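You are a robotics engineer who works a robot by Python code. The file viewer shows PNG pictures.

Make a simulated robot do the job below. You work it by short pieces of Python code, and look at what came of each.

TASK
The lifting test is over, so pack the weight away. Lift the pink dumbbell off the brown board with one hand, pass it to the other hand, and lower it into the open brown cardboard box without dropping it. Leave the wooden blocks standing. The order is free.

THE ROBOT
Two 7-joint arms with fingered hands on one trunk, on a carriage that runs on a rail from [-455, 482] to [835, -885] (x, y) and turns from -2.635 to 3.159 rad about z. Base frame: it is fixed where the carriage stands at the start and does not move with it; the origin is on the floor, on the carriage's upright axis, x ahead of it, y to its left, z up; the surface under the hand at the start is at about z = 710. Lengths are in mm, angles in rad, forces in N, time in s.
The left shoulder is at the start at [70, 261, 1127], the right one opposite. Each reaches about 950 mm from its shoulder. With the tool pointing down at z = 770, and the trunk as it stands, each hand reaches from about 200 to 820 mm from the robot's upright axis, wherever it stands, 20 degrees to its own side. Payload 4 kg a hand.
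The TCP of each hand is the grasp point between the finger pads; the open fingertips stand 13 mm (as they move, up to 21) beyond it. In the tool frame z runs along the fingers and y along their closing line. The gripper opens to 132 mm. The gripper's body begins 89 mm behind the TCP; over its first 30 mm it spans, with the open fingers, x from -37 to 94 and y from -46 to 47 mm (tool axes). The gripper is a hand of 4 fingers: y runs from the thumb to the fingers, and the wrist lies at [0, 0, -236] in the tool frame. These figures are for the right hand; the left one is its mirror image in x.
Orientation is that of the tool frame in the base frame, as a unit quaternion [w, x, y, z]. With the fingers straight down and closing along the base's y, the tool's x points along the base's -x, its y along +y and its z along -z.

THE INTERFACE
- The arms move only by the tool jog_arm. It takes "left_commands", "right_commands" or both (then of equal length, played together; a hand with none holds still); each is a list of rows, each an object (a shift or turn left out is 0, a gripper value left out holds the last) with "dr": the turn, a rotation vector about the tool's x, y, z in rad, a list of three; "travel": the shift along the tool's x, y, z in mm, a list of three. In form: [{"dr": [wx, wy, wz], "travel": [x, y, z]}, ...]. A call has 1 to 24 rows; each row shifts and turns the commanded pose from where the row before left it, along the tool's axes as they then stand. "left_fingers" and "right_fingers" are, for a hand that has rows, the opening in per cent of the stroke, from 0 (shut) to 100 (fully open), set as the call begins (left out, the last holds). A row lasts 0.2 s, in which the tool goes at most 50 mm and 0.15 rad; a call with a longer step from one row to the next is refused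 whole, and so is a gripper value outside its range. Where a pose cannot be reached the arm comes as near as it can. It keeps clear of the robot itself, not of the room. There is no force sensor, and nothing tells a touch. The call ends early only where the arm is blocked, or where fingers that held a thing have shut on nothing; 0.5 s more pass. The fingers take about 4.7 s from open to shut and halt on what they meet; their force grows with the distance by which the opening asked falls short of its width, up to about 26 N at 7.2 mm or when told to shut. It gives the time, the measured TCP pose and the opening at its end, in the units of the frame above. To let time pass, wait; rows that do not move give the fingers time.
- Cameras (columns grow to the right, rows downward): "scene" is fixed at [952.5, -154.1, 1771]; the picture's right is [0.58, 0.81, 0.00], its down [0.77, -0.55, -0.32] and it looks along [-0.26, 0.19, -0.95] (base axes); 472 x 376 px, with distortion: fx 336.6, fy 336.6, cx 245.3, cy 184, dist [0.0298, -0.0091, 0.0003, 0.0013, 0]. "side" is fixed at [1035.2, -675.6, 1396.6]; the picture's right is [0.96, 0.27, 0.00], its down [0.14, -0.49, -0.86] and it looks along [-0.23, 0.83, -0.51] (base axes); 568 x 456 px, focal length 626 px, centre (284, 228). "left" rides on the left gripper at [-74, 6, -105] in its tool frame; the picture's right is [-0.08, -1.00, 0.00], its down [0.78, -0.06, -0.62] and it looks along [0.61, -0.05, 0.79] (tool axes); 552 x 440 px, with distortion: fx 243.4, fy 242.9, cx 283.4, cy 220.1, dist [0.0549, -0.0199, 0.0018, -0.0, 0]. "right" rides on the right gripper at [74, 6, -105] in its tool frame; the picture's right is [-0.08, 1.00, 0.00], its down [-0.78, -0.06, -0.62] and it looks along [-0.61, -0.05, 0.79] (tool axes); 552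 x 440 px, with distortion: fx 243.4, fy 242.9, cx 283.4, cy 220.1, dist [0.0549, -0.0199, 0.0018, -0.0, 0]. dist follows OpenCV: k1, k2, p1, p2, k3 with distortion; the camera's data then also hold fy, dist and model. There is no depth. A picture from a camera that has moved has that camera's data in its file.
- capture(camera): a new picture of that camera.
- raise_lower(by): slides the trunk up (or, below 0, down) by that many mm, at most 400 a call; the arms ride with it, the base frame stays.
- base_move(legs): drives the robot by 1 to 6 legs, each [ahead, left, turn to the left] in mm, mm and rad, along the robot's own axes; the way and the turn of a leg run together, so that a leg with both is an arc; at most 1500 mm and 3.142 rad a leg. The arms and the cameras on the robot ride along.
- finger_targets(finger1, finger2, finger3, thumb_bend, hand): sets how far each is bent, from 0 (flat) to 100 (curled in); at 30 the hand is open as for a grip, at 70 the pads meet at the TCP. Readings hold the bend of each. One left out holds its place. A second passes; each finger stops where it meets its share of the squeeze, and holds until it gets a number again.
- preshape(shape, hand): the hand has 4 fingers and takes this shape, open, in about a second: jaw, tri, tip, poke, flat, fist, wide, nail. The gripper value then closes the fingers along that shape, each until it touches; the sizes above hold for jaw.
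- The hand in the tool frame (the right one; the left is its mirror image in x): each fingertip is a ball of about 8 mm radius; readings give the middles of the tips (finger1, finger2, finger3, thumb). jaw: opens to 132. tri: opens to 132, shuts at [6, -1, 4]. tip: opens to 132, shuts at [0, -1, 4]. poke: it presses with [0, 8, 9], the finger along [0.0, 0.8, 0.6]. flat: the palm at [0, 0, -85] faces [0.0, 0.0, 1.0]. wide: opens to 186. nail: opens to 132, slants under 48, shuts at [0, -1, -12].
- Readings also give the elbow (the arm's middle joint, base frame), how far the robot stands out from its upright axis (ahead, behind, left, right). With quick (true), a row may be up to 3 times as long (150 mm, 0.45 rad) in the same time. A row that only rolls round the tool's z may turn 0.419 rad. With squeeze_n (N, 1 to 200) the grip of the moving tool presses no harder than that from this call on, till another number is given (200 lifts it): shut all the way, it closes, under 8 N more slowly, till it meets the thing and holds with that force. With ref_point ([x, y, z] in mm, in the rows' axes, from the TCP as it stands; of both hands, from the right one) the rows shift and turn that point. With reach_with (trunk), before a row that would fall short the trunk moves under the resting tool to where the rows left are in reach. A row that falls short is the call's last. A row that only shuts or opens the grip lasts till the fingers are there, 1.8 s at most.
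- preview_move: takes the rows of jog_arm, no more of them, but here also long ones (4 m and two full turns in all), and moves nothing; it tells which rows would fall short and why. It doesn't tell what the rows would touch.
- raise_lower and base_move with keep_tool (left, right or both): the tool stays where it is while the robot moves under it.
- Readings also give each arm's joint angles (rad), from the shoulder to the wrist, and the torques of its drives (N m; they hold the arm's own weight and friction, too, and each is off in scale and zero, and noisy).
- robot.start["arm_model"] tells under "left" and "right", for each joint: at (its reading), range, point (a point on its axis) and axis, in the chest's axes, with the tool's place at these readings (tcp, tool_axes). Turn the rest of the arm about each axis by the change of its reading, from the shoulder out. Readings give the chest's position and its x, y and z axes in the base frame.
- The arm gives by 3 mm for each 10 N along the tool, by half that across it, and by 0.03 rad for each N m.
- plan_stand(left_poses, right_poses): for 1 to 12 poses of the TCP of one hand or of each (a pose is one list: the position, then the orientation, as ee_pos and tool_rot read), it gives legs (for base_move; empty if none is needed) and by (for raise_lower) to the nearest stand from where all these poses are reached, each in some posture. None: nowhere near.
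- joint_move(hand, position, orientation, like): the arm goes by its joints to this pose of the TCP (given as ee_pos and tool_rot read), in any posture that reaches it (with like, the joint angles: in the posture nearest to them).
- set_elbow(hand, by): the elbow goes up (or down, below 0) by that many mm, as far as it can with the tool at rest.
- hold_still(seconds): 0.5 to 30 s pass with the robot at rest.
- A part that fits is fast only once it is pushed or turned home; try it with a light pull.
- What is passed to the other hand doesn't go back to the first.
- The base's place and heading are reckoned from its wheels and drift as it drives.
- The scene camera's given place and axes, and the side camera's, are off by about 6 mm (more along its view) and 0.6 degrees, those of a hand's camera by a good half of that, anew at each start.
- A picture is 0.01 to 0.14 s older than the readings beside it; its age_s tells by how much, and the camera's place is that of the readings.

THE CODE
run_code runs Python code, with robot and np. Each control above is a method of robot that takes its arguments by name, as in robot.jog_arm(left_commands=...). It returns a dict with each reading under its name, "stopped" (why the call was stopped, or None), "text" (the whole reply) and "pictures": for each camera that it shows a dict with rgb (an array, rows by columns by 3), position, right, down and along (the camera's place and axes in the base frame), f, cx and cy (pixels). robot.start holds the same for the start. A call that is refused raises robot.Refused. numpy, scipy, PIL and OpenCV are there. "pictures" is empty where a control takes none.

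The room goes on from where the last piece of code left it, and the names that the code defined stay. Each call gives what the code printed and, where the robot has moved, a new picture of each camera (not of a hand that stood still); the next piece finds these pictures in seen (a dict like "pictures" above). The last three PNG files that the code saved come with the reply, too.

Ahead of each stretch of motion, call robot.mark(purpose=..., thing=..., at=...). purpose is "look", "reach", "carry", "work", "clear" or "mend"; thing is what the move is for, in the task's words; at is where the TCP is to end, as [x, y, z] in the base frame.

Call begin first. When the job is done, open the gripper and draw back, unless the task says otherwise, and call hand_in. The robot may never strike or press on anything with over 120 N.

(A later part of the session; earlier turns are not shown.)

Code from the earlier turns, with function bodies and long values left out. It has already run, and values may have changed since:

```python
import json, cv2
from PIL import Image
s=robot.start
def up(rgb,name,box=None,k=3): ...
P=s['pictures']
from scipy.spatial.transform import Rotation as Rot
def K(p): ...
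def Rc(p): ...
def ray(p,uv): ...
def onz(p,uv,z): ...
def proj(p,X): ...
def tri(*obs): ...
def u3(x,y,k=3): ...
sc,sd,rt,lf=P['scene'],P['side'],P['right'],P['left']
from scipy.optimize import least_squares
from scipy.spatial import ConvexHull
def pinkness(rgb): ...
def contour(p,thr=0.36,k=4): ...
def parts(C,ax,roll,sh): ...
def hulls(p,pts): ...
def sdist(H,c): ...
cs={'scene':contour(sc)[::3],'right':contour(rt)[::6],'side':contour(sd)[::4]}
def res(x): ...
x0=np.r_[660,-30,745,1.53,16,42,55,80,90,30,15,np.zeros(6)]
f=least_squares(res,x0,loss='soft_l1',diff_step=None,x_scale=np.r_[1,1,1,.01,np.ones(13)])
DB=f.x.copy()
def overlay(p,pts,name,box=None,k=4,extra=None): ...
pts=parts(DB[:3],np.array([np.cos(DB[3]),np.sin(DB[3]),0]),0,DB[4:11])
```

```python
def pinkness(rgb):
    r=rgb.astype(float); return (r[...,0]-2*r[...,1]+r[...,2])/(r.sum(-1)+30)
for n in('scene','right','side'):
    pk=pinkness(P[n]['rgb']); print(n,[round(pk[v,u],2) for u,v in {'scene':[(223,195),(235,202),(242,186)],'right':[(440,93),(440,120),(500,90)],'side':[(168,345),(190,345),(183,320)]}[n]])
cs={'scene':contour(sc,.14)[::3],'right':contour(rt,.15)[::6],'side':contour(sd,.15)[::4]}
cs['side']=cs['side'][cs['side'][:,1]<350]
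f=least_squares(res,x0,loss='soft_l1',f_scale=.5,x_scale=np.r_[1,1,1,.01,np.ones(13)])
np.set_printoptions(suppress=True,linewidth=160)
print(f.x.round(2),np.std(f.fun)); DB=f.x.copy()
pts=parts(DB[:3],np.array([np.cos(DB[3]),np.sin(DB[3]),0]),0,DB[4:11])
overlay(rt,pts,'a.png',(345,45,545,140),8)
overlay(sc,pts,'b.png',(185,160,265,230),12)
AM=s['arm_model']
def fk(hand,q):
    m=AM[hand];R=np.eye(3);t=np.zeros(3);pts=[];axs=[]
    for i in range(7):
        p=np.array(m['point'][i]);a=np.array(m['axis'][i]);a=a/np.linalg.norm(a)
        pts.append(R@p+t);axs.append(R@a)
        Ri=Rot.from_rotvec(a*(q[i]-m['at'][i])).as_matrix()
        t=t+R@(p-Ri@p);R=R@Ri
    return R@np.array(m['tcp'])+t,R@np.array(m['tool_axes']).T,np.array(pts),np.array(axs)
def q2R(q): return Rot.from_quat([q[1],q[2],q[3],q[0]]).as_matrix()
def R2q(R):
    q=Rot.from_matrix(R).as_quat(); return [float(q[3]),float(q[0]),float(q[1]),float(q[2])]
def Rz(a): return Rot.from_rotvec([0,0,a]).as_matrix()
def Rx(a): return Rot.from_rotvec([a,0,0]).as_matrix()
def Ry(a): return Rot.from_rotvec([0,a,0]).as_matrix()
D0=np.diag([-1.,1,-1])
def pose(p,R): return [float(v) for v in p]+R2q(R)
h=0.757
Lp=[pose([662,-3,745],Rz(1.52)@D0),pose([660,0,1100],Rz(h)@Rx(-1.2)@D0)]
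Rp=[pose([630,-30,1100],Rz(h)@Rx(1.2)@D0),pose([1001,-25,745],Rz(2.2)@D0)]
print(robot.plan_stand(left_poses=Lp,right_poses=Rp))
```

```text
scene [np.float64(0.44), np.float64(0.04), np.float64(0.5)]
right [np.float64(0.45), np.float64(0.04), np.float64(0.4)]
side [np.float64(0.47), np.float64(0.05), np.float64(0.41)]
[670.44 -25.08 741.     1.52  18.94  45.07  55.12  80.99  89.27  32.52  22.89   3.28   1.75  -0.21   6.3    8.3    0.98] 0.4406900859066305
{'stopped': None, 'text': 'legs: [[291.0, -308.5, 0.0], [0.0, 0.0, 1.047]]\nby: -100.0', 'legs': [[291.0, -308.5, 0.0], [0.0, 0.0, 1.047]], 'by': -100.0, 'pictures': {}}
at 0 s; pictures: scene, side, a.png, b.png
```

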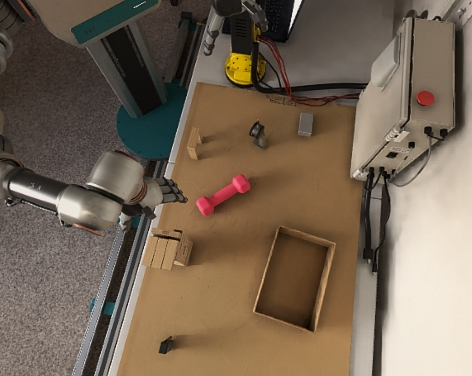

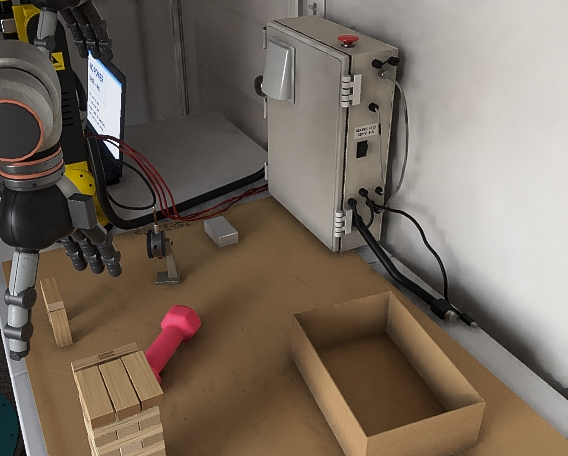

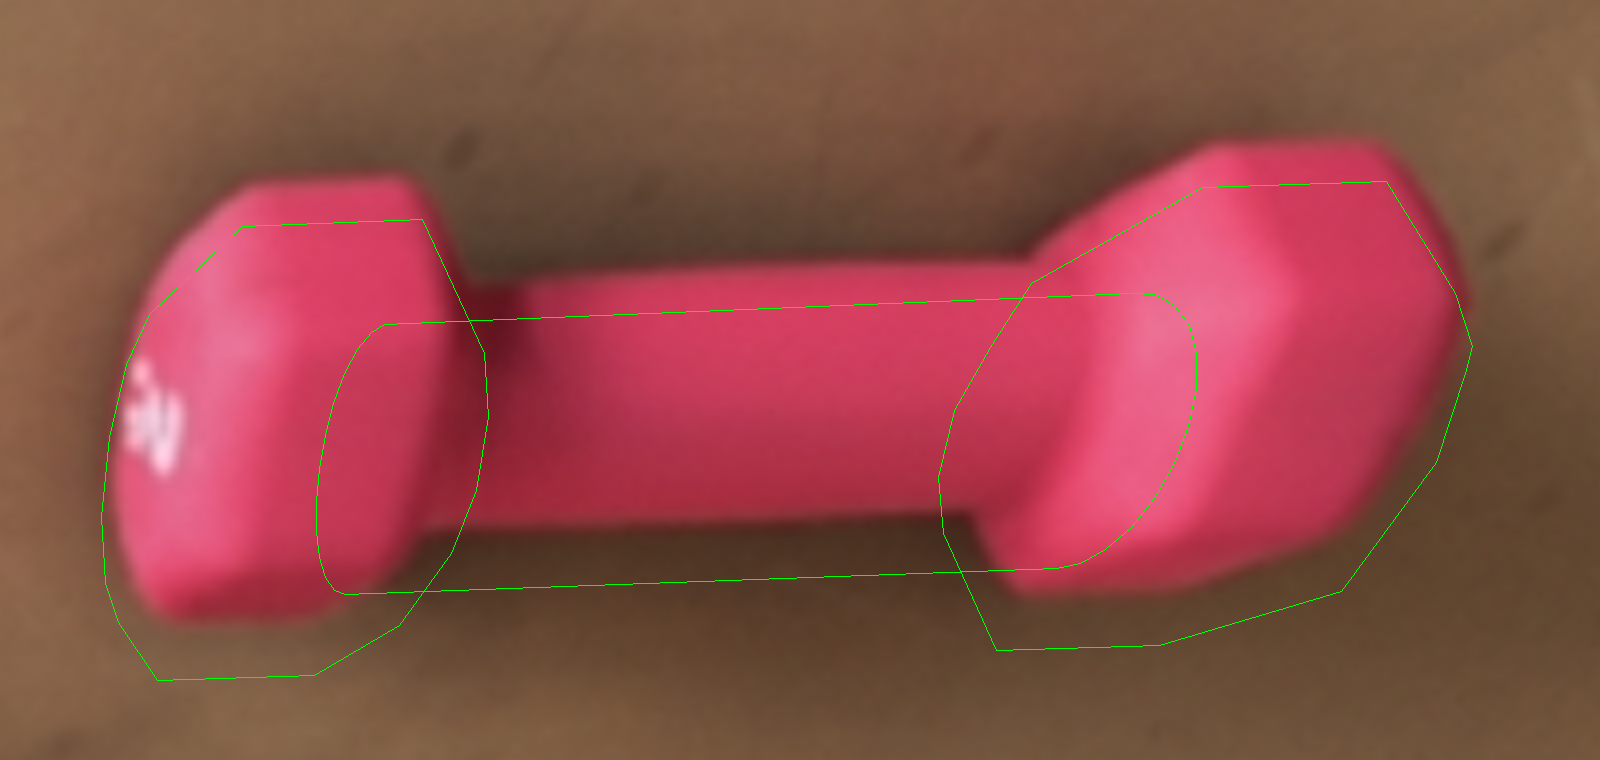

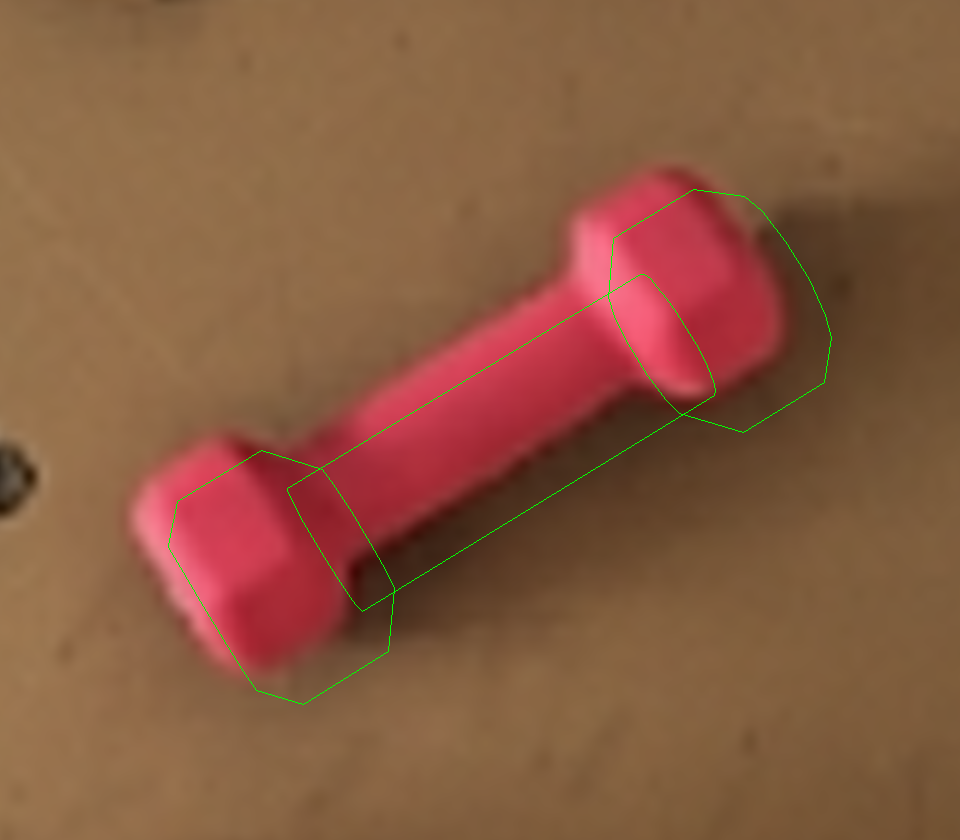

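```python
cs={'scene':contour(sc,.24)[::3],'right':contour(rt,.24)[::6],'side':contour(sd,.24)[::4]}
cs['side']=cs['side'][cs['side'][:,1]<350]
def res(x):
    pts=parts(x[:3],np.array([np.cos(x[3]),np.sin(x[3]),0]),0,x[4:11]); r=[]
    for i,(n,c) in enumerate(cs.items()):
        r.append(np.clip(sdist(hulls(P[n],pts),c+x[11+2*i:13+2*i]),-3,3))
    r.append(x[11:]/np.array([4,4,2.5,2.5,7,7])*3)
    return np.concatenate(r)
f=least_squares(res,np.r_[660,-30,745,1.52,17,45,56,80,89,31,20,np.zeros(6)],x_scale=np.r_[1,1,1,.01,np.ones(13)])
print(f.x.round(2),np.std(f.fun)); DB=f.x.copy()
pts=parts(DB[:3],np.array([np.cos(DB[3]),np.sin(DB[3]),0]),0,DB[4:11])
overlay(rt,pts,'a.png',(345,45,545,140),8)

def ik(hand,q,p,R,it=30,cent=0.02):
    q=np.array(q,float);rg=np.array(AM[hand]['range']);mid=rg.mean(1);hw=(rg[:,1]-rg[:,0])/2
    for k in range(it):
        pc,Rcur,pts,axs=fk(hand,q)
        e=np.r_[(p-pc)/300,Rot.from_matrix(R@Rcur.T).as_rotvec()]
        if k>2 and np.linalg.norm(e)<1e-3: break
        J=np.vstack([np.cross(axs,pc-pts).T/300,axs.T])
        u=(q-mid)/hw
        w=np.ones(7)
        for _ in range(2):
            Jw=J*w; Ji=(Jw.T@np.linalg.inv(Jw@Jw.T+1e-3*np.eye(6)))*w[:,None]
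            dq=Ji@e
            w=np.where((np.abs(u)>.995)&(dq*u>0),1e-3,1.)
        if k<2: dq+=(np.eye(7)-Ji@J)@(-cent*5*u**5)
        q=np.clip(q+dq,rg[:,0],rg[:,1])
    return q,np.linalg.norm(e)
def interp(p0,R0,p1,R1,n):
    rv=Rot.from_matrix(R1@R0.T).as_rotvec()
    return [(p0+(p1-p0)*t,Rot.from_rotvec(rv*t).as_matrix()@R0) for t in np.arange(1,n+1)/n]
RD=np.array([1290,-1367.,0]);RD/=np.linalg.norm(RD)
def sim(hand,q,ways,B,h,verbose=True):
    p0,R0,_,_=fk(hand,q);out=[]
    rg=np.array(AM[hand]['range'])
    for (pw,Rw) in ways:
        p1=Rz(-h)@(np.array(pw,float)-B);R1=Rz(-h)@Rw;em=0
        for p,R in interp(p0,R0,p1,R1,12):
            q,e=ik(hand,q,p,R);em=max(em,e)
        p0,R0=p1,R1;pts=fk(hand,q)[2]@Rz(h).T+B
        if verbose: print(hand,np.round(pw),'err',round(em,3),'q',q.round(2),'margin',np.minimum(q-rg[:,0],rg[:,1]-q).min().round(2),'elbow',pts[3].round(),'wrist',pts[5].round())
    return q
for sr,h,z in[(450,.757,1127),(450,.6,1127),(500,.757,1177)]:
    B=RD*sr+[0,0,z];print(sr,h,z,B.round())
    H=B+Rz(h)@[520,0,0];H[2]=1000;X=Rz(h)@[1,0,0];ph=1.15
    RL=Rz(h)@Rx(-ph)@D0;RR=Rz(h)@Rx(ph)@D0
    sim('left',s['left_joint angles'],[([662,-3,880],Rz(1.52)@D0),([662,-3,745],Rz(1.52)@D0),([662,-3,880],Rz(1.52)@D0),(H+27*X,RL),(H+27*X-120*RL[:,2],RL)],B,h)
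    sim('right',s['right_joint angles'],[(H-21*X-120*RR[:,2],RR),(H-21*X,RR),([1001,-25,880],Rz(2.2)@D0),([1001,-25,745],Rz(2.2)@D0)],B,h)
    sim('right',s['right_joint angles'],[(H-21*X-120*RR[:,2],RR),(H-21*X,RR),([977,9,880],Rz(2.2-np.pi)@D0),([977,9,745],Rz(2.2-np.pi)@D0)],B,h)
```

```text
[663.68 -27.21 742.07   1.52  17.62  44.45  54.62  79.85  85.95  30.85  23.22   1.18   0.48  -0.1    0.69   3.34   1.13] 0.5830009894481062
450 0.757 1127 [ 309. -327. 1127.]
left [662  -3 880] err 0.393 q [-1.15  2.57  1.08  1.94 -1.29  1.    0.41] margin 0.0 elbow [ 279.  251. 1247.] wrist [ 542.   77. 1142.]
left [662  -3 745] err 0.565 q [-1.15  2.57  0.8   1.98 -1.37  0.7   0.38] margin 0.0 elbow [ 276.  254. 1239.] wrist [ 508.  101. 1057.]
left [662  -3 880] err 0.547 q [-1.15  2.57  1.08  1.94 -1.29  1.    0.41] margin 0.0 elbow [ 279.  251. 1247.] wrist [ 542.   77. 1142.]
left [ 706.   48. 1000.] err 0.333 q [-1.12  2.51  0.73  1.95  0.55  0.45 -2.18] margin 0.03 elbow [ 254.  259. 1241.] wrist [ 558.  205. 1097.]
left [ 631.  128. 1049.] err 0.0 q [-0.89  2.34  0.51  1.91  0.37  0.72 -2.04] margin 0.22 elbow [ 170.  253. 1276.] wrist [ 483.  285. 1146.]
right [ 747.  -64. 1049.] err 0.0 q [ 1.12  0.98 -1.06  1.85 -0.88  0.98  2.15] margin 0.66 elbow [ 896. -538. 1041.] wrist [ 895. -221. 1146.]
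right [ 672.   15. 1000.] err 0.0 q [ 1.19  0.78 -1.28  1.84 -1.03  0.74  2.25] margin 0.67 elbow [ 900. -458. 1029.] wrist [ 820. -141. 1097.]
right [1001  -25  880] err 0.0 q [ 1.58  0.48 -1.65  0.85 -1.52  1.53  0.5 ] margin 0.48 elbow [ 889. -337. 1129.] wrist [1001.  -25. 1116.]
right [1001  -25  745] err 0.0 q [ 1.38  0.43 -1.66  0.73 -1.56  1.33  0.44] margin 0.67 elbow [ 876. -323. 1059.] wrist [1001.  -25.  981.]
right [ 747.  -64. 1049.] err 0.0 q [ 1.12  0.98 -1.06  1.85 -0.88  0.98  2.15] margin 0.66 elbow [ 896. -538. 1041.] wrist [ 895. -221. 1146.]
right [ 672.   15. 1000.] err 0.0 q [ 1.19  0.78 -1.28  1.84 -1.03  0.74  2.25] margin 0.67 elbow [ 900. -458. 1029.] wrist [ 820. -141. 1097.]
right [977   9 880] err 0.742 q [ 1.55 -0.21 -1.6   0.03 -1.57  1.68  3.  ] margin 0.0 elbow [ 726. -145. 1118.] wrist [ 877.  150. 1109.]
right [977   9 745] err 1.414 q [-1.15  2.57  0.67  1.78  1.74 -0.7   1.15] margin 0.0 elbow [ 889. -395. 1236.] wrist [ 948. -120. 1038.]
450 0.6 1127 [ 309. -327. 1127.]
left [662  -3 880] err 0.202 q [-1.15  2.57  1.04  1.92 -1.31  1.08  0.54] margin 0.0 elbow [ 369.  249. 1246.] wrist [ 606.   45. 1132.]
left [662  -3 745] err 0.387 q [-1.15  2.57  0.74  1.96 -1.39  0.73  0.51] margin 0.0 elbow [ 367.  253. 1238.] wrist [ 568.   79. 1039.]
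left [662  -3 880] err 0.367 q [-1.15  2.57  1.04  1.92 -1.31  1.08  0.54] margin 0.0 elbow [ 369.  249. 1246.] wrist [ 606.   45. 1132.]
left [ 760.  -18. 1000.] err 0.155 q [-1.13  2.51  0.74  1.95  0.53  0.45 -2.17] margin 0.02 elbow [ 346.  261. 1239.] wrist [ 639.  160. 1097.]
left [ 698.   72. 1049.] err 0.0 q [-0.89  2.34  0.52  1.91  0.37  0.72 -2.03] margin 0.22 elbow [ 262.  268. 1275.] wrist [ 577.  250. 1146.]
right [ 783. -136. 1049.] err 0.0 q [ 1.12  0.98 -1.06  1.85 -0.88  0.98  2.15] margin 0.66 elbow [ 856. -627. 1041.] wrist [ 904. -314. 1146.]
right [ 721.  -46. 1000.] err 0.0 q [ 1.19  0.78 -1.28  1.84 -1.03  0.74  2.25] margin 0.67 elbow [ 872. -548. 1029.] wrist [ 842. -224. 1097.]
right [1001  -25  880] err 0.0 q [ 1.58  0.15 -1.69  0.5  -1.46  1.53  0.32] margin 0.47 elbow [ 836. -313. 1128.] wrist [1001.  -25. 1116.]
right [1001  -25  745] err 0.0 q [ 1.37  0.05 -1.66  0.29 -1.53  1.35  0.21] margin 0.25 elbow [ 810. -288. 1051.] wrist [1001.  -25.  981.]
right [ 783. -136. 1049.] err 0.0 q [ 1.12  0.98 -1.06  1.85 -0.88  0.98  2.15] margin 0.66 elbow [ 856. -627. 1041.] wrist [ 904. -314. 1146.]
right [ 721.  -46. 1000.] err 0.0 q [ 1.19  0.78 -1.28  1.84 -1.03  0.74  2.25] margin 0.67 elbow [ 872. -548. 1029.] wrist [ 842. -224. 1097.]
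right [977   9 880] err 0.74 q [ 1.54 -0.36 -1.63  0.03 -1.53  1.63  3.  ] margin 0.0 elbow [ 701. -180. 1116.] wrist [ 853.  116. 1107.]
right [977   9 745] err 1.926 q [ 2.97  2.57 -2.57  2.22 -2.03  1.5   3.  ] margin 0.0 elbow [ 615. -698.  824.] wrist [ 815. -526. 1027.]
500 0.757 1177 [ 343. -364. 1177.]
left [662  -3 880] err 0.321 q [-1.15  2.57  0.94  1.94 -1.33  0.92  0.38] margin 0.0 elbow [ 312.  216. 1293.] wrist [ 566.   58. 1148.]
left [662  -3 745] err 0.539 q [-1.15  2.57  0.67  1.97 -1.39  0.61  0.33] margin 0.0 elbow [ 308.  219. 1286.] wrist [ 523.   85. 1071.]
left [662  -3 880] err 0.517 q [-1.15  2.57  0.94  1.94 -1.33  0.92  0.38] margin 0.0 elbow [ 312.  216. 1293.] wrist [ 566.   58. 1148.]
left [ 741.   12. 1000.] err 0.27 q [-1.15  2.57  0.64  1.98  0.81  0.45 -2.49] margin 0.0 elbow [ 308.  220. 1285.] wrist [ 590.  168. 1098.]
left [ 666.   92. 1049.] err 0.0 q [-0.97  2.37  0.47  1.93  0.47  0.69 -2.21] margin 0.19 elbow [ 221.  223. 1312.] wrist [ 517.  248. 1146.]
right [ 781. -101. 1049.] err 0.0 q [ 1.01  0.99 -1.07  1.85 -0.9   0.94  2.05] margin 0.66 elbow [ 923. -582. 1069.] wrist [ 929. -257. 1146.]
right [ 706.  -21. 1000.] err 0.0 q [ 1.08  0.77 -1.27  1.81 -1.06  0.72  2.16] margin 0.7 elbow [ 924. -500. 1048.] wrist [ 854. -178. 1097.]
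right [1001  -25  880] err 0.0 q [ 1.51  0.39 -1.65  0.82 -1.55  1.46  0.56] margin 0.55 elbow [ 909. -342. 1152.] wrist [1001.  -25. 1116.]
right [1001  -25  745] err 0.0 q [ 1.3   0.29 -1.65  0.61 -1.59  1.27  0.45] margin 0.57 elbow [ 883. -320. 1079.] wrist [1001.  -25.  981.]
right [ 781. -101. 1049.] err 0.0 q [ 1.01  0.99 -1.07  1.85 -0.9   0.94  2.05] margin 0.66 elbow [ 923. -582. 1069.] wrist [ 929. -257. 1146.]
right [ 706.  -21. 1000.] err 0.0 q [ 1.08  0.77 -1.27  1.81 -1.06  0.72  2.16] margin 0.7 elbow [ 924. -500. 1048.] wrist [ 854. -178. 1097.]
right [977   9 880] err 0.246 q [ 1.84  0.17 -2.31  1.16  2.15 -1.09  0.87] margin 0.26 elbow [ 865. -285. 1254.] wrist [ 977.    9. 1116.]
right [977   9 745] err 0.0 q [ 1.41  0.22 -1.91  1.    1.64 -1.17  0.92] margin 0.62 elbow [ 874. -294. 1108.] wrist [977.   9. 981.]
at 0 s; pictures: a.png
```

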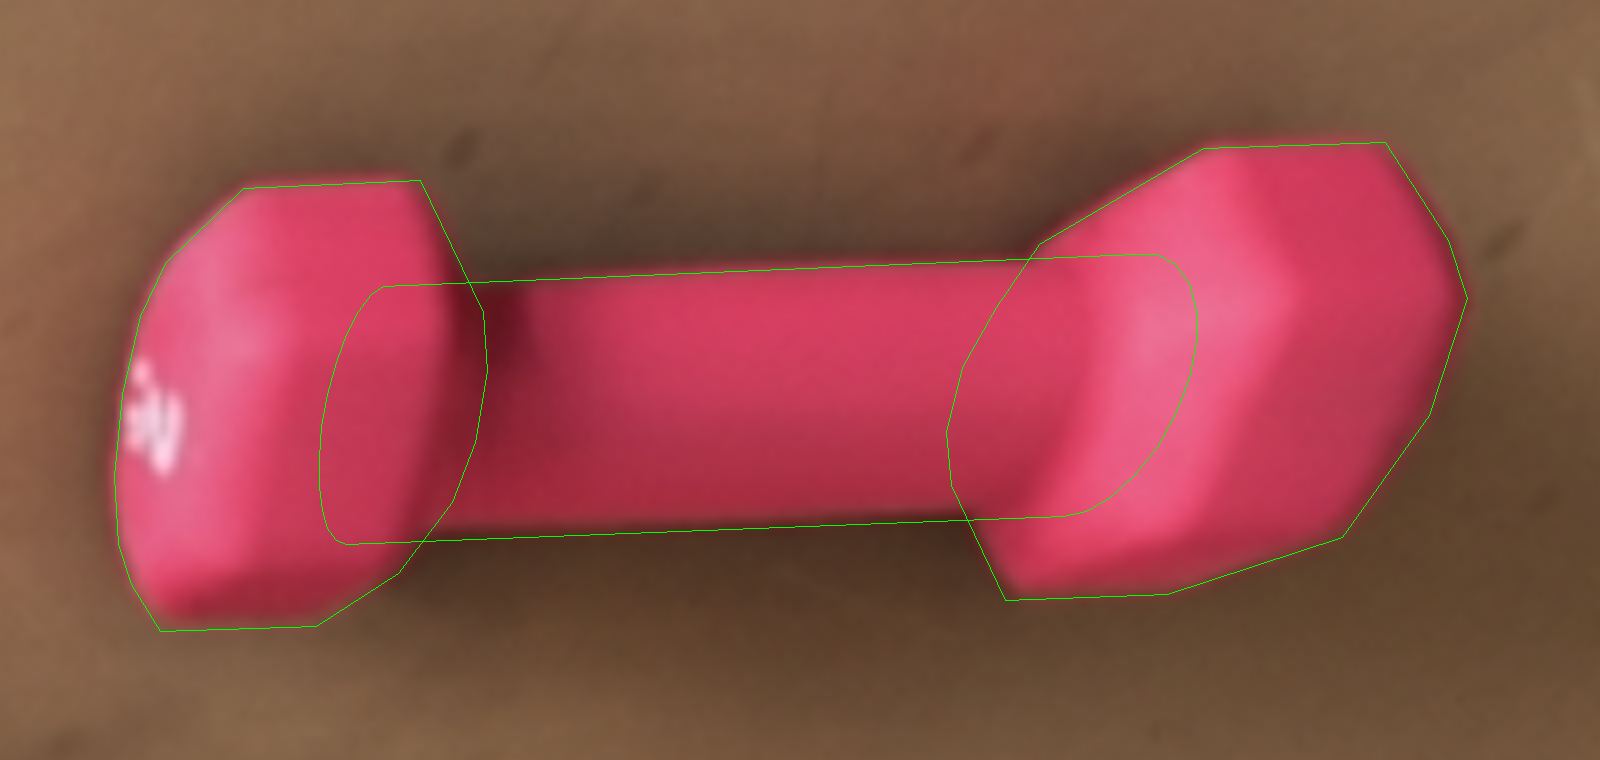

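```python
cmd={h:(np.array(s[h+'_ee_pos']),q2R(s[h+'_tool_rot'])) for h in('left','right')}
def rows_from(p0,R0,poses):
    rows=[]
    for p,R in poses:
        rows.append({'travel':[float(v) for v in R0.T@(np.array(p)-p0)],'dr':[float(v) for v in Rot.from_matrix(R0.T@R).as_rotvec()]})
        p0,R0=np.array(p,float),R
    return rows
def mx(rows): return round(max(np.linalg.norm(r['travel']) for r in rows),1),round(max(np.linalg.norm(r['dr']) for r in rows),3)
RG=Rz(1.52)@D0
print(robot.preview_move(right_commands=rows_from(*cmd['right'],[([662,-55,900],RG),([662,-55,740],RG)]))['text'])
for ph,D in[(1.2,48),(1.2,20),(1.2,0),(0.6,48),(0.3,0)]:
    H=np.array([520,50,1150.]);RL=Rx(-ph)@D0;RR=Rx(ph)@D0;X=np.array([1.,0,0])
    try:
        r=robot.preview_move(left_commands=rows_from(*cmd['left'],[(H+D*X-100*RL[:,2],RL),(H+D*X,RL)]),right_commands=rows_from(*cmd['right'],[(H-100*RR[:,2],RR),(H,RR)]))
        print(ph,D,r['text'])
    except Exception as e: print(ph,D,'ERR',e)
print('chest led',tri((sc,u3(420,13)),(lf,u3(995,1010))))
print('black thing',tri((sc,u3(492,1042)),(rt,u3(583,815))))
print('posts',onz(rt,u3(720,1005),715).round(),onz(rt,u3(820,1050),715).round())
g=(255*(sd['rgb']/255.)**.6).astype(np.uint8);up(g,'a.png',(0,0,120,90),10)
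```

```text
every row is in reach
right fingertips at the last pose, as now bent (base frame): [[587.0, -74.0, 735.0], [588.0, -51.0, 735.0], [589.0, -28.0, 735.0], [737.0, -59.0, 736.0]]
1.2 48 every row is in reach
left fingertips at the last pose, as now bent (base frame): [[591.0, 71.0, 1079.0], [568.0, 71.0, 1079.0], [545.0, 71.0, 1079.0], [568.0, 18.0, 1219.0]]
right fingertips at the last pose, as now bent (base frame): [[497.0, 81.0, 1218.0], [520.0, 81.0, 1218.0], [543.0, 81.0, 1218.0], [520.0, 26.0, 1079.0]]
1.2 20 every row is in reach
left fingertips at the last pose, as now bent (base frame): [[563.0, 71.0, 1079.0], [540.0, 71.0, 1079.0], [517.0, 71.0, 1079.0], [540.0, 18.0, 1219.0]]
right fingertips at the last pose, as now bent (base frame): [[497.0, 81.0, 1218.0], [520.0, 81.0, 1218.0], [543.0, 81.0, 1218.0], [520.0, 26.0, 1079.0]]
1.2 0 every row is in reach
left fingertips at the last pose, as now bent (base frame): [[543.0, 71.0, 1079.0], [520.0, 71.0, 1079.0], [497.0, 71.0, 1079.0], [520.0, 18.0, 1219.0]]
right fingertips at the last pose, as now bent (base frame): [[497.0, 81.0, 1218.0], [520.0, 81.0, 1218.0], [543.0, 81.0, 1218.0], [520.0, 26.0, 1079.0]]
0.6 48 every row is in reach
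left fingertips at the last pose, as now bent (base frame): [[591.0, 108.0, 1104.0], [568.0, 108.0, 1104.0], [545.0, 108.0, 1104.0], [568.0, -16.0, 1190.0]]
right fingertips at the last pose, as now bent (base frame): [[497.0, 113.0, 1188.0], [520.0, 113.0, 1188.0], [543.0, 113.0, 1188.0], [520.0, -10.0, 1105.0]]
0.3 0 left hand would fall short: row 1, 2 (row 1: joint 2 at its end (1 is at the shoulder); short by 76.0 mm and 0.105 rad; another posture of the arm reaches the last pose; with reach_with the robot looks for a place from which the rows are in reach)
left fingertips at the last pose, as now bent (base frame): [[543.0, 119.0, 1123.0], [520.0, 119.0, 1123.0], [497.0, 119.0, 1123.0], [520.0, -24.0, 1169.0]]
right fingertips at the last pose, as now bent (base frame): [[497.0, 121.0, 1168.0], [520.0, 121.0, 1168.0], [543.0, 121.0, 1168.0], [520.0, -21.0, 1124.0]]
chest led (array([113.2,  70.5, 998.6]), [0.8, 0.8])
black thing (array([ 926.2, -402.6,  776.2]), [0.9, 0.9])
posts [1283. -391.  715.] [1384. -303.  715.]
at 0 s; pictures: scene, side, a.png
```

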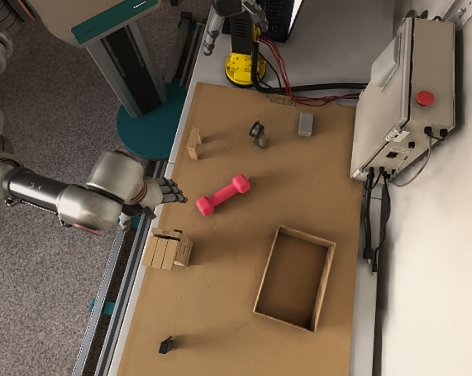

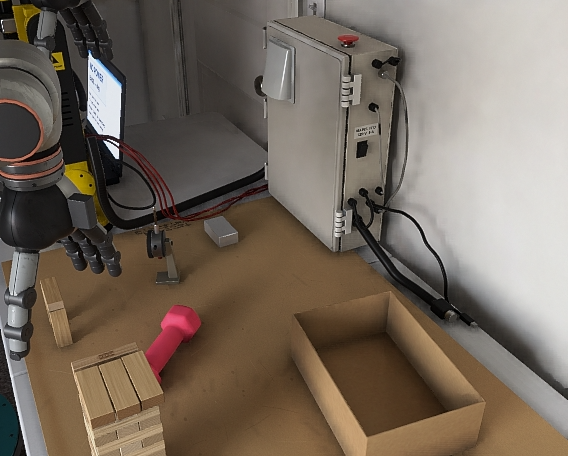

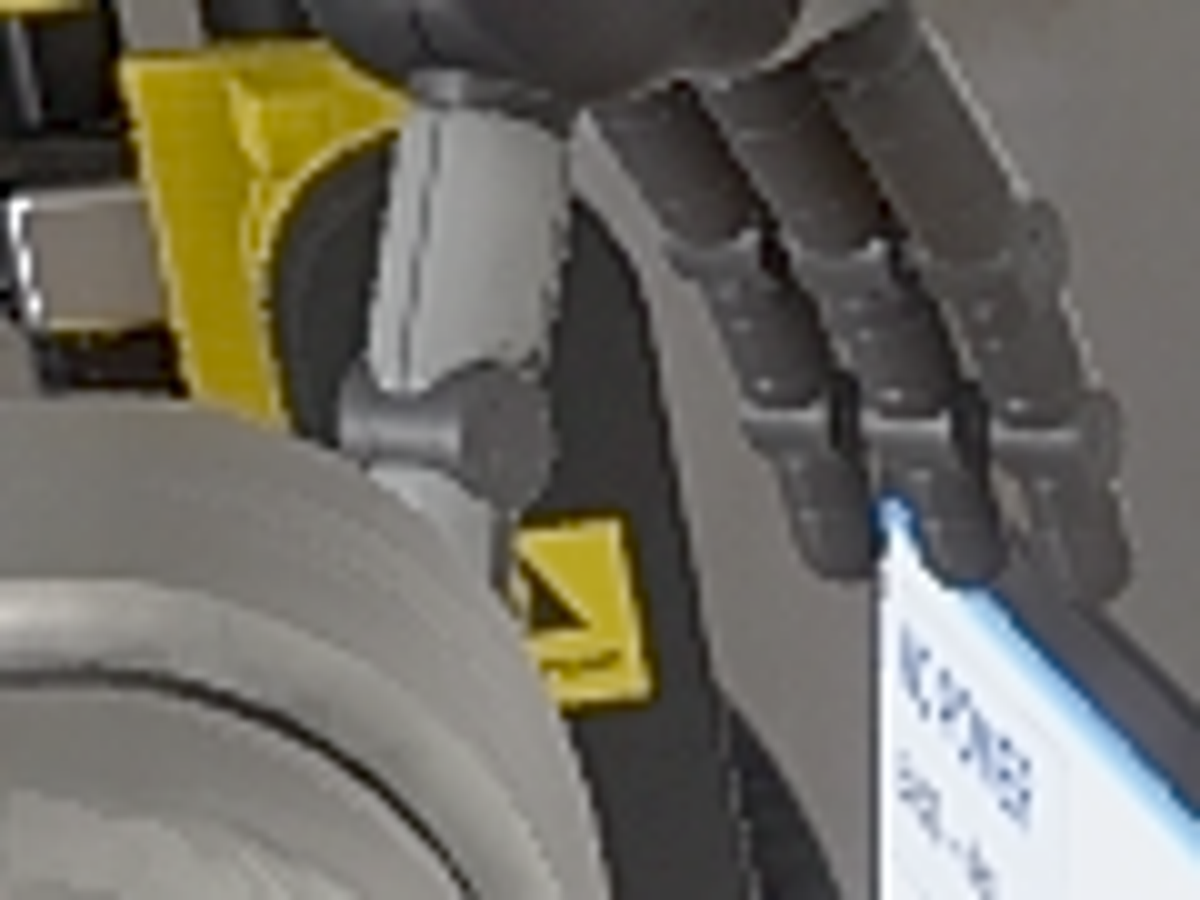

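```python
def ss(t): t=np.clip(t,0,1); return t*t*(3-2*t)
last=s
def show(r,hands=('left','right')):
    print('t',r['time_s'],'stopped',r['stopped'],'chest',r['chest position'],'base',r['robot x, y, heading'])
    for h in hands:
        print(h,r[h+'_ee_pos'],r[h+'_tool_rot'],'w',r[h+'_grip_width'],'bend',r[h+'_bend'])
        print('  tips',r[h+'_fingertips']);print('  q',r[h+'_joint angles'],'tau',r[h+'_joint torques'],'elbow',r[h+'_elbow'])
def go(left=None,right=None,check=True,**kw):
    global last
    a={}
    for h,ps in(('left',left),('right',right)):
        if ps: a[h+'_commands']=rows_from(*cmd[h],ps); print(h,'max step',mx(a[h+'_commands']))
    if check:
        t=robot.preview_move(**a)['text']
        if not t.startswith('every row'): print('NOT MOVED:',t); return None
    r=robot.jog_arm(**a,**kw); last=r
    for h,ps in(('left',left),('right',right)):
        if ps: cmd[h]=(np.array(ps[-1][0],float),ps[-1][1])
    show(r); return r
C=DB[:3].copy();e1=28
G=C+e1*RG[:,0]
p0,R0=cmd['right'];p1=np.array([G[0],G[1],815.]);n=18;ps=[]
for t in np.arange(1,n+1)/n:
    a=ss(t/0.8);b=ss((t-0.3)/0.7)
    ps.append((np.r_[p0[:2]+(p1-p0)[:2]*a,p0[2]+(p1-p0)[2]*b],Rot.from_rotvec(Rot.from_matrix(RG@R0.T).as_rotvec()*ss(t/0.92)).as_matrix()@R0))
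robot.mark(purpose='reach',thing='pink dumbbell',at=[float(G[0]),float(G[1]),740.])
r1=go(right=ps,right_fingers=65)
```

```text
right max step (np.float64(22.4), np.float64(0.137))
t 4.1 stopped None chest [-0.3, 0.4, 1127.6] base [0.7, 0.3, -0.002]
left [450.4, 178.8, 1103.2] [0.0, 0.0, 1.0, 0.0] w 131.8 bend [30.0, 30.0, 30.0, 30.0]
  tips [[-22.8, 74.5, 4.5], [0.1, 73.5, 5.1], [22.1, 74.2, 6.0], [0.4, -75.5, 3.5]]
  q [-0.555, 2.56, 0.792, 1.833, -0.805, 1.349, -0.745] tau [15.42, 3.9, 6.56, -5.72, 0.77, -0.11, -0.04] elbow [256.8, 449.2, 1392.0]
right [663.0, -55.7, 814.6] [0.001, -0.687, 0.727, 0.002] w 85.0 bend [44.0, 44.0, 44.0, 44.0]
  tips [[22.5, 51.5, 5.4], [0.3, 51.4, 4.4], [-23.0, 50.7, 4.9], [0.2, -53.4, 4.7]]
  q [1.412, 0.188, -1.482, 0.916, -1.726, 1.518, 0.78] tau [35.09, 0.25, 7.22, 0.0, 0.71, -0.44, -0.1] elbow [438.9, -298.7, 1068.0]
at 4 s; pictures: scene, right, side
```

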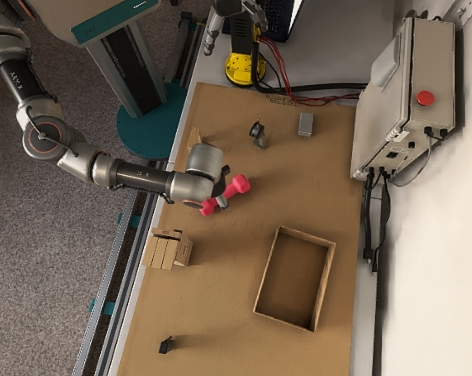

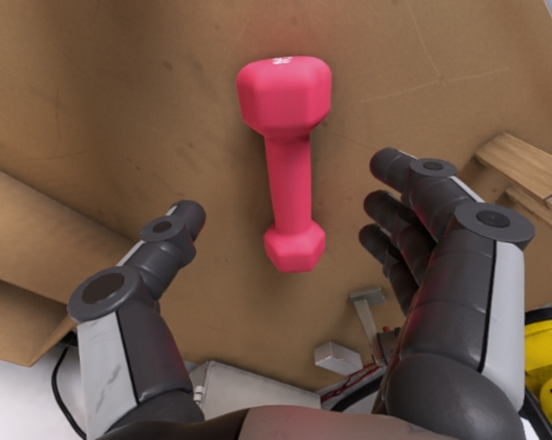

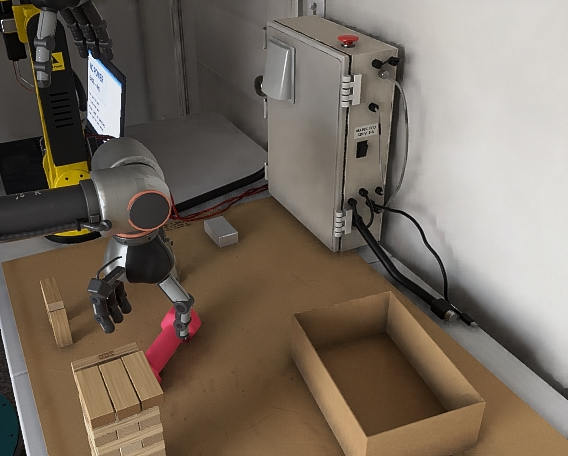

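```python
V1={k:v for k,v in seen.items()}
def tipsw(r,h): return np.array(r[h+'_ee_pos'])+np.array(r[h+'_fingertips'])@q2R(r[h+'_tool_rot']).T
def adj(p,d):
    q=dict(p);R=Rc(p);q['position']=np.array(p['position'])+R.T@d[:3]
    R2=Rot.from_rotvec(d[3:]).as_matrix().T@R;q['right'],q['down'],q['along']=R2;return q
c1=contour(V1['right'],.24)[::8]
obs=[(P['scene'],cs['scene'],0),(P['side'],cs['side'],1),(P['right'],cs['right'],2),(V1['right'],c1,2)]
sig=np.r_[[4,4,7,.006,.006,.006]*2,[2,2,3,.0035,.0035,.0035]]
def res2(x):
    pts=parts(x[:3],np.array([np.cos(x[3]),np.sin(x[3]),0]),0,x[4:11]); r=[]
    for p,c,i in obs: r.append(np.clip(sdist(hulls(adj(p,x[11+6*i:17+6*i]),pts),c),-6,6))
    r.append(x[11:]/sig*3);return np.concatenate(r)
f=least_squares(res2,np.r_[DB[:11],np.zeros(18)],x_scale=np.r_[1,1,1,.01,np.ones(7),sig])
print(f.x[:11].round(3),f.x[11:].reshape(3,6).round(4),np.std(f.fun));DB2=f.x.copy()
pts=parts(DB2[:3],np.array([np.cos(DB2[3]),np.sin(DB2[3]),0]),0,DB2[4:11])
overlay(adj(V1['right'],DB2[23:29]),pts,'a.png',(130,30,480,300),4,extra=tipsw(r1,'right'))
g=(255*(V1['side']['rgb']/255.)**.6).astype(np.uint8);up(g,'b.png',(0,0,140,140),8)
overlay(adj(V1['side'],DB2[17:23]),pts,'c.png',(60,220,240,400),6,extra=tipsw(r1,'right'))
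```

```text
[661.223 -25.92  736.198   1.517  17.74   44.864  54.859  80.907  86.546  30.996  24.438] [[ 1.0236  0.1453 -0.1942 -0.0005  0.0025  0.0006]
 [ 1.2745  1.2148  0.0848 -0.0031  0.0032 -0.0006]
 [-1.7103 -0.8923 -2.3182  0.002  -0.0014 -0.0024]] 0.981207574729082
at 4 s; pictures: a.png, b.png, c.png
```

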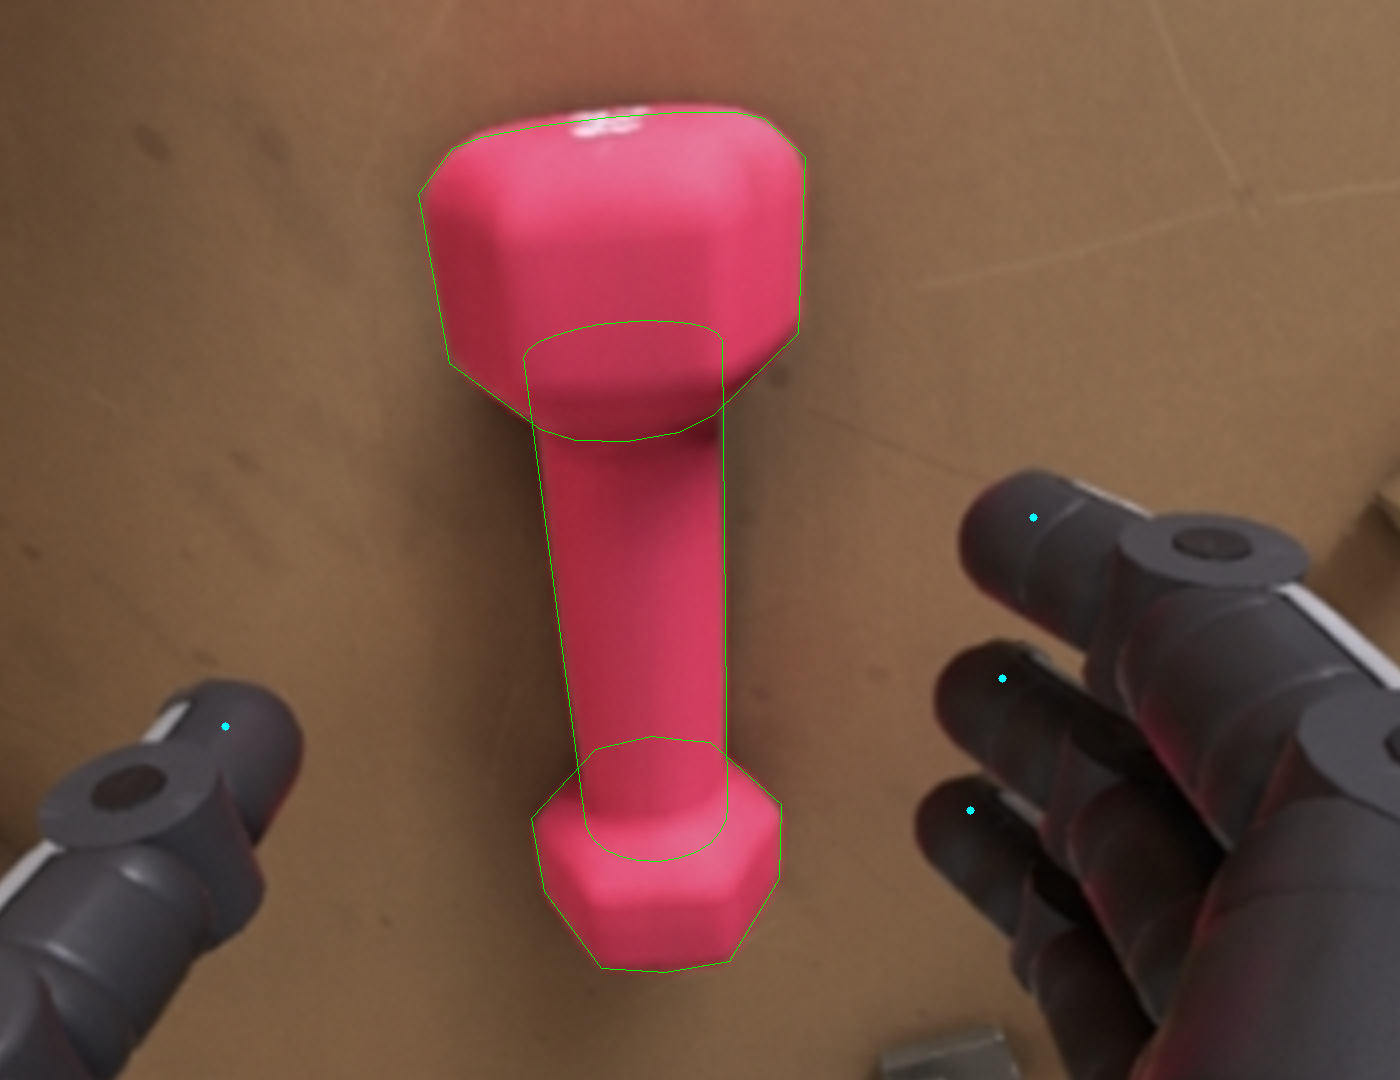

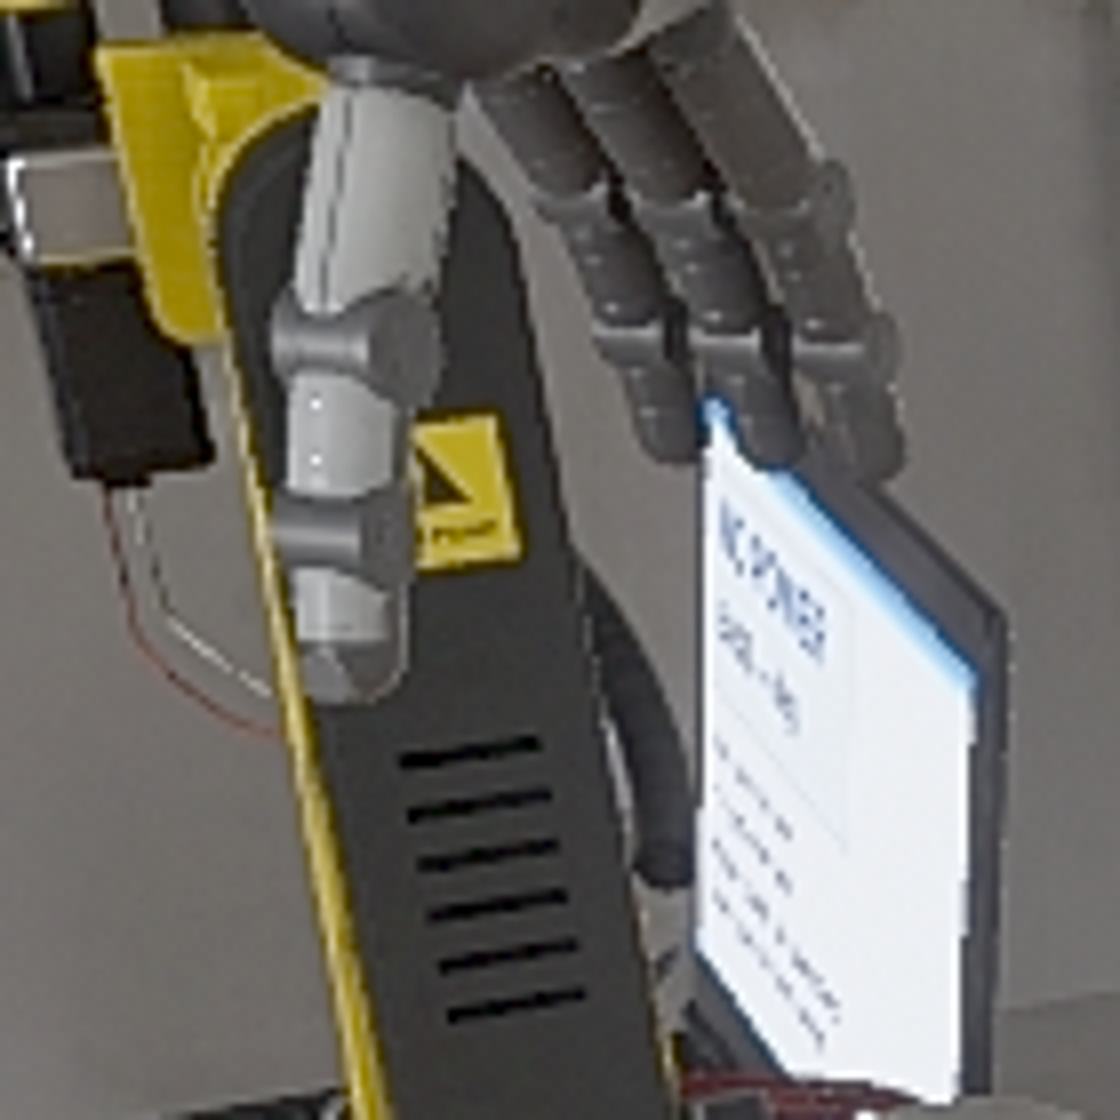

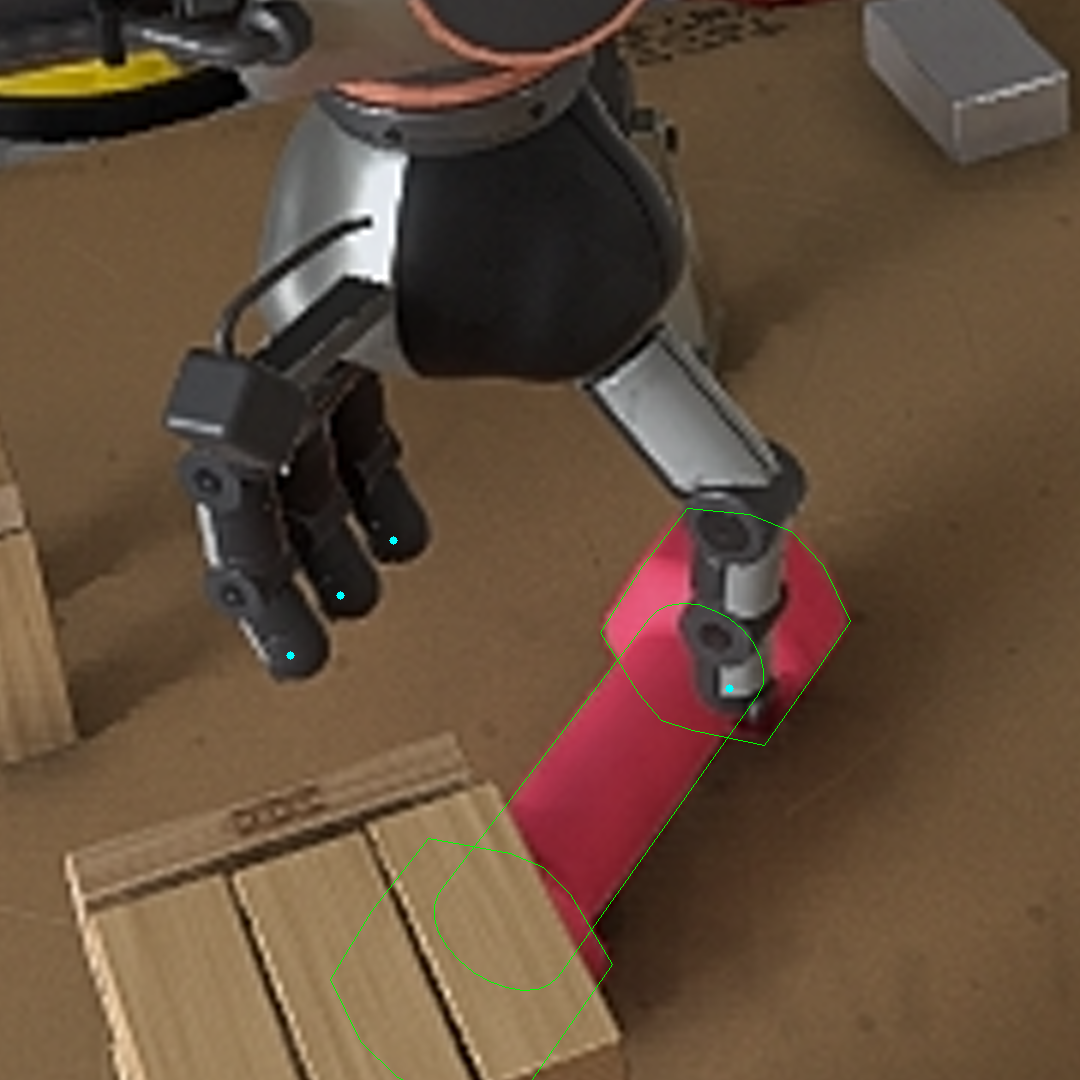

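```python
C=DB2[:3].copy();e1=14;RG=Rz(1.517)@D0
G=C+e1*RG[:,0];G[0]-=0.3;G[2]=735.3
def line(h,p1,R1,n):
    p0,R0=cmd[h];rv=Rot.from_matrix(R1@R0.T).as_rotvec()
    return [(p0+(np.array(p1)-p0)*ss(t),Rot.from_rotvec(rv*ss(t)).as_matrix()@R0) for t in np.arange(1,n+1)/n]
ps=line('right',G,RG,7);p0=cmd['right'][0]
for i,(p,R) in enumerate(ps): p[:2]=p0[:2]+(G-p0)[:2]*ss((i+1)/4)
robot.mark(purpose='reach',thing='pink dumbbell',at=[float(v) for v in G])
r2=go(right=ps,right_fingers=48)
p=r2['pictures']['right'] if 'right' in r2['pictures'] else robot.capture(camera='right')['pictures']['right']
V2=p
obs.append((p,contour(p,.24)[::12],2))
f=least_squares(res2,DB2,x_scale=np.r_[1,1,1,.01,np.ones(7),sig])
print(f.x[:11].round(3),f.x[11:].reshape(3,6).round(4),np.std(f.fun))
overlay(adj(p,DB2[23:29]),pts,'a.png',None,3,extra=tipsw(r2,'right'))
```

```text
right max step (np.float64(17.1), np.float64(0.001))
t 6.0 stopped None chest [-0.3, 0.4, 1127.6] base [0.7, 0.3, -0.002]
left [450.4, 178.8, 1103.2] [0.0, 0.0, 1.0, 0.0] w 131.8 bend [30.0, 30.0, 30.0, 30.0]
  tips [[-22.8, 74.5, 4.5], [0.1, 73.5, 5.1], [22.1, 74.2, 6.0], [0.4, -75.5, 3.5]]
  q [-0.555, 2.56, 0.792, 1.833, -0.805, 1.349, -0.745] tau [15.3, 4.1, 6.25, -5.09, 0.77, -0.16, -0.04] elbow [256.8, 449.2, 1392.0]
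right [659.8, -39.5, 735.4] [0.001, -0.687, 0.727, 0.002] w 62.4 bend [51.0, 51.0, 51.0, 51.0]
  tips [[23.0, 39.3, 4.7], [-0.3, 38.8, 4.3], [-22.6, 39.2, 5.1], [0.2, -40.4, 3.1]]
  q [1.307, 0.12, -1.515, 0.803, -1.77, 1.401, 0.747] tau [35.09, -0.66, 6.38, 0.46, 0.58, -0.43, -0.08] elbow [430.9, -275.7, 1029.6]
[659.812 -28.025 741.83    1.516  17.159  45.195  53.478  79.202  85.841  30.3    22.369] [[ 0.1567 -0.2528  1.4177  0.0005  0.0006  0.0009]
 [ 0.2765  0.93    2.1043 -0.0017  0.0006 -0.0001]
 [ 0.7489 -1.3392 -3.4886 -0.0001 -0.0064 -0.0041]] 1.0267972800327412
at 6 s; pictures: scene, right, side, a.png
```

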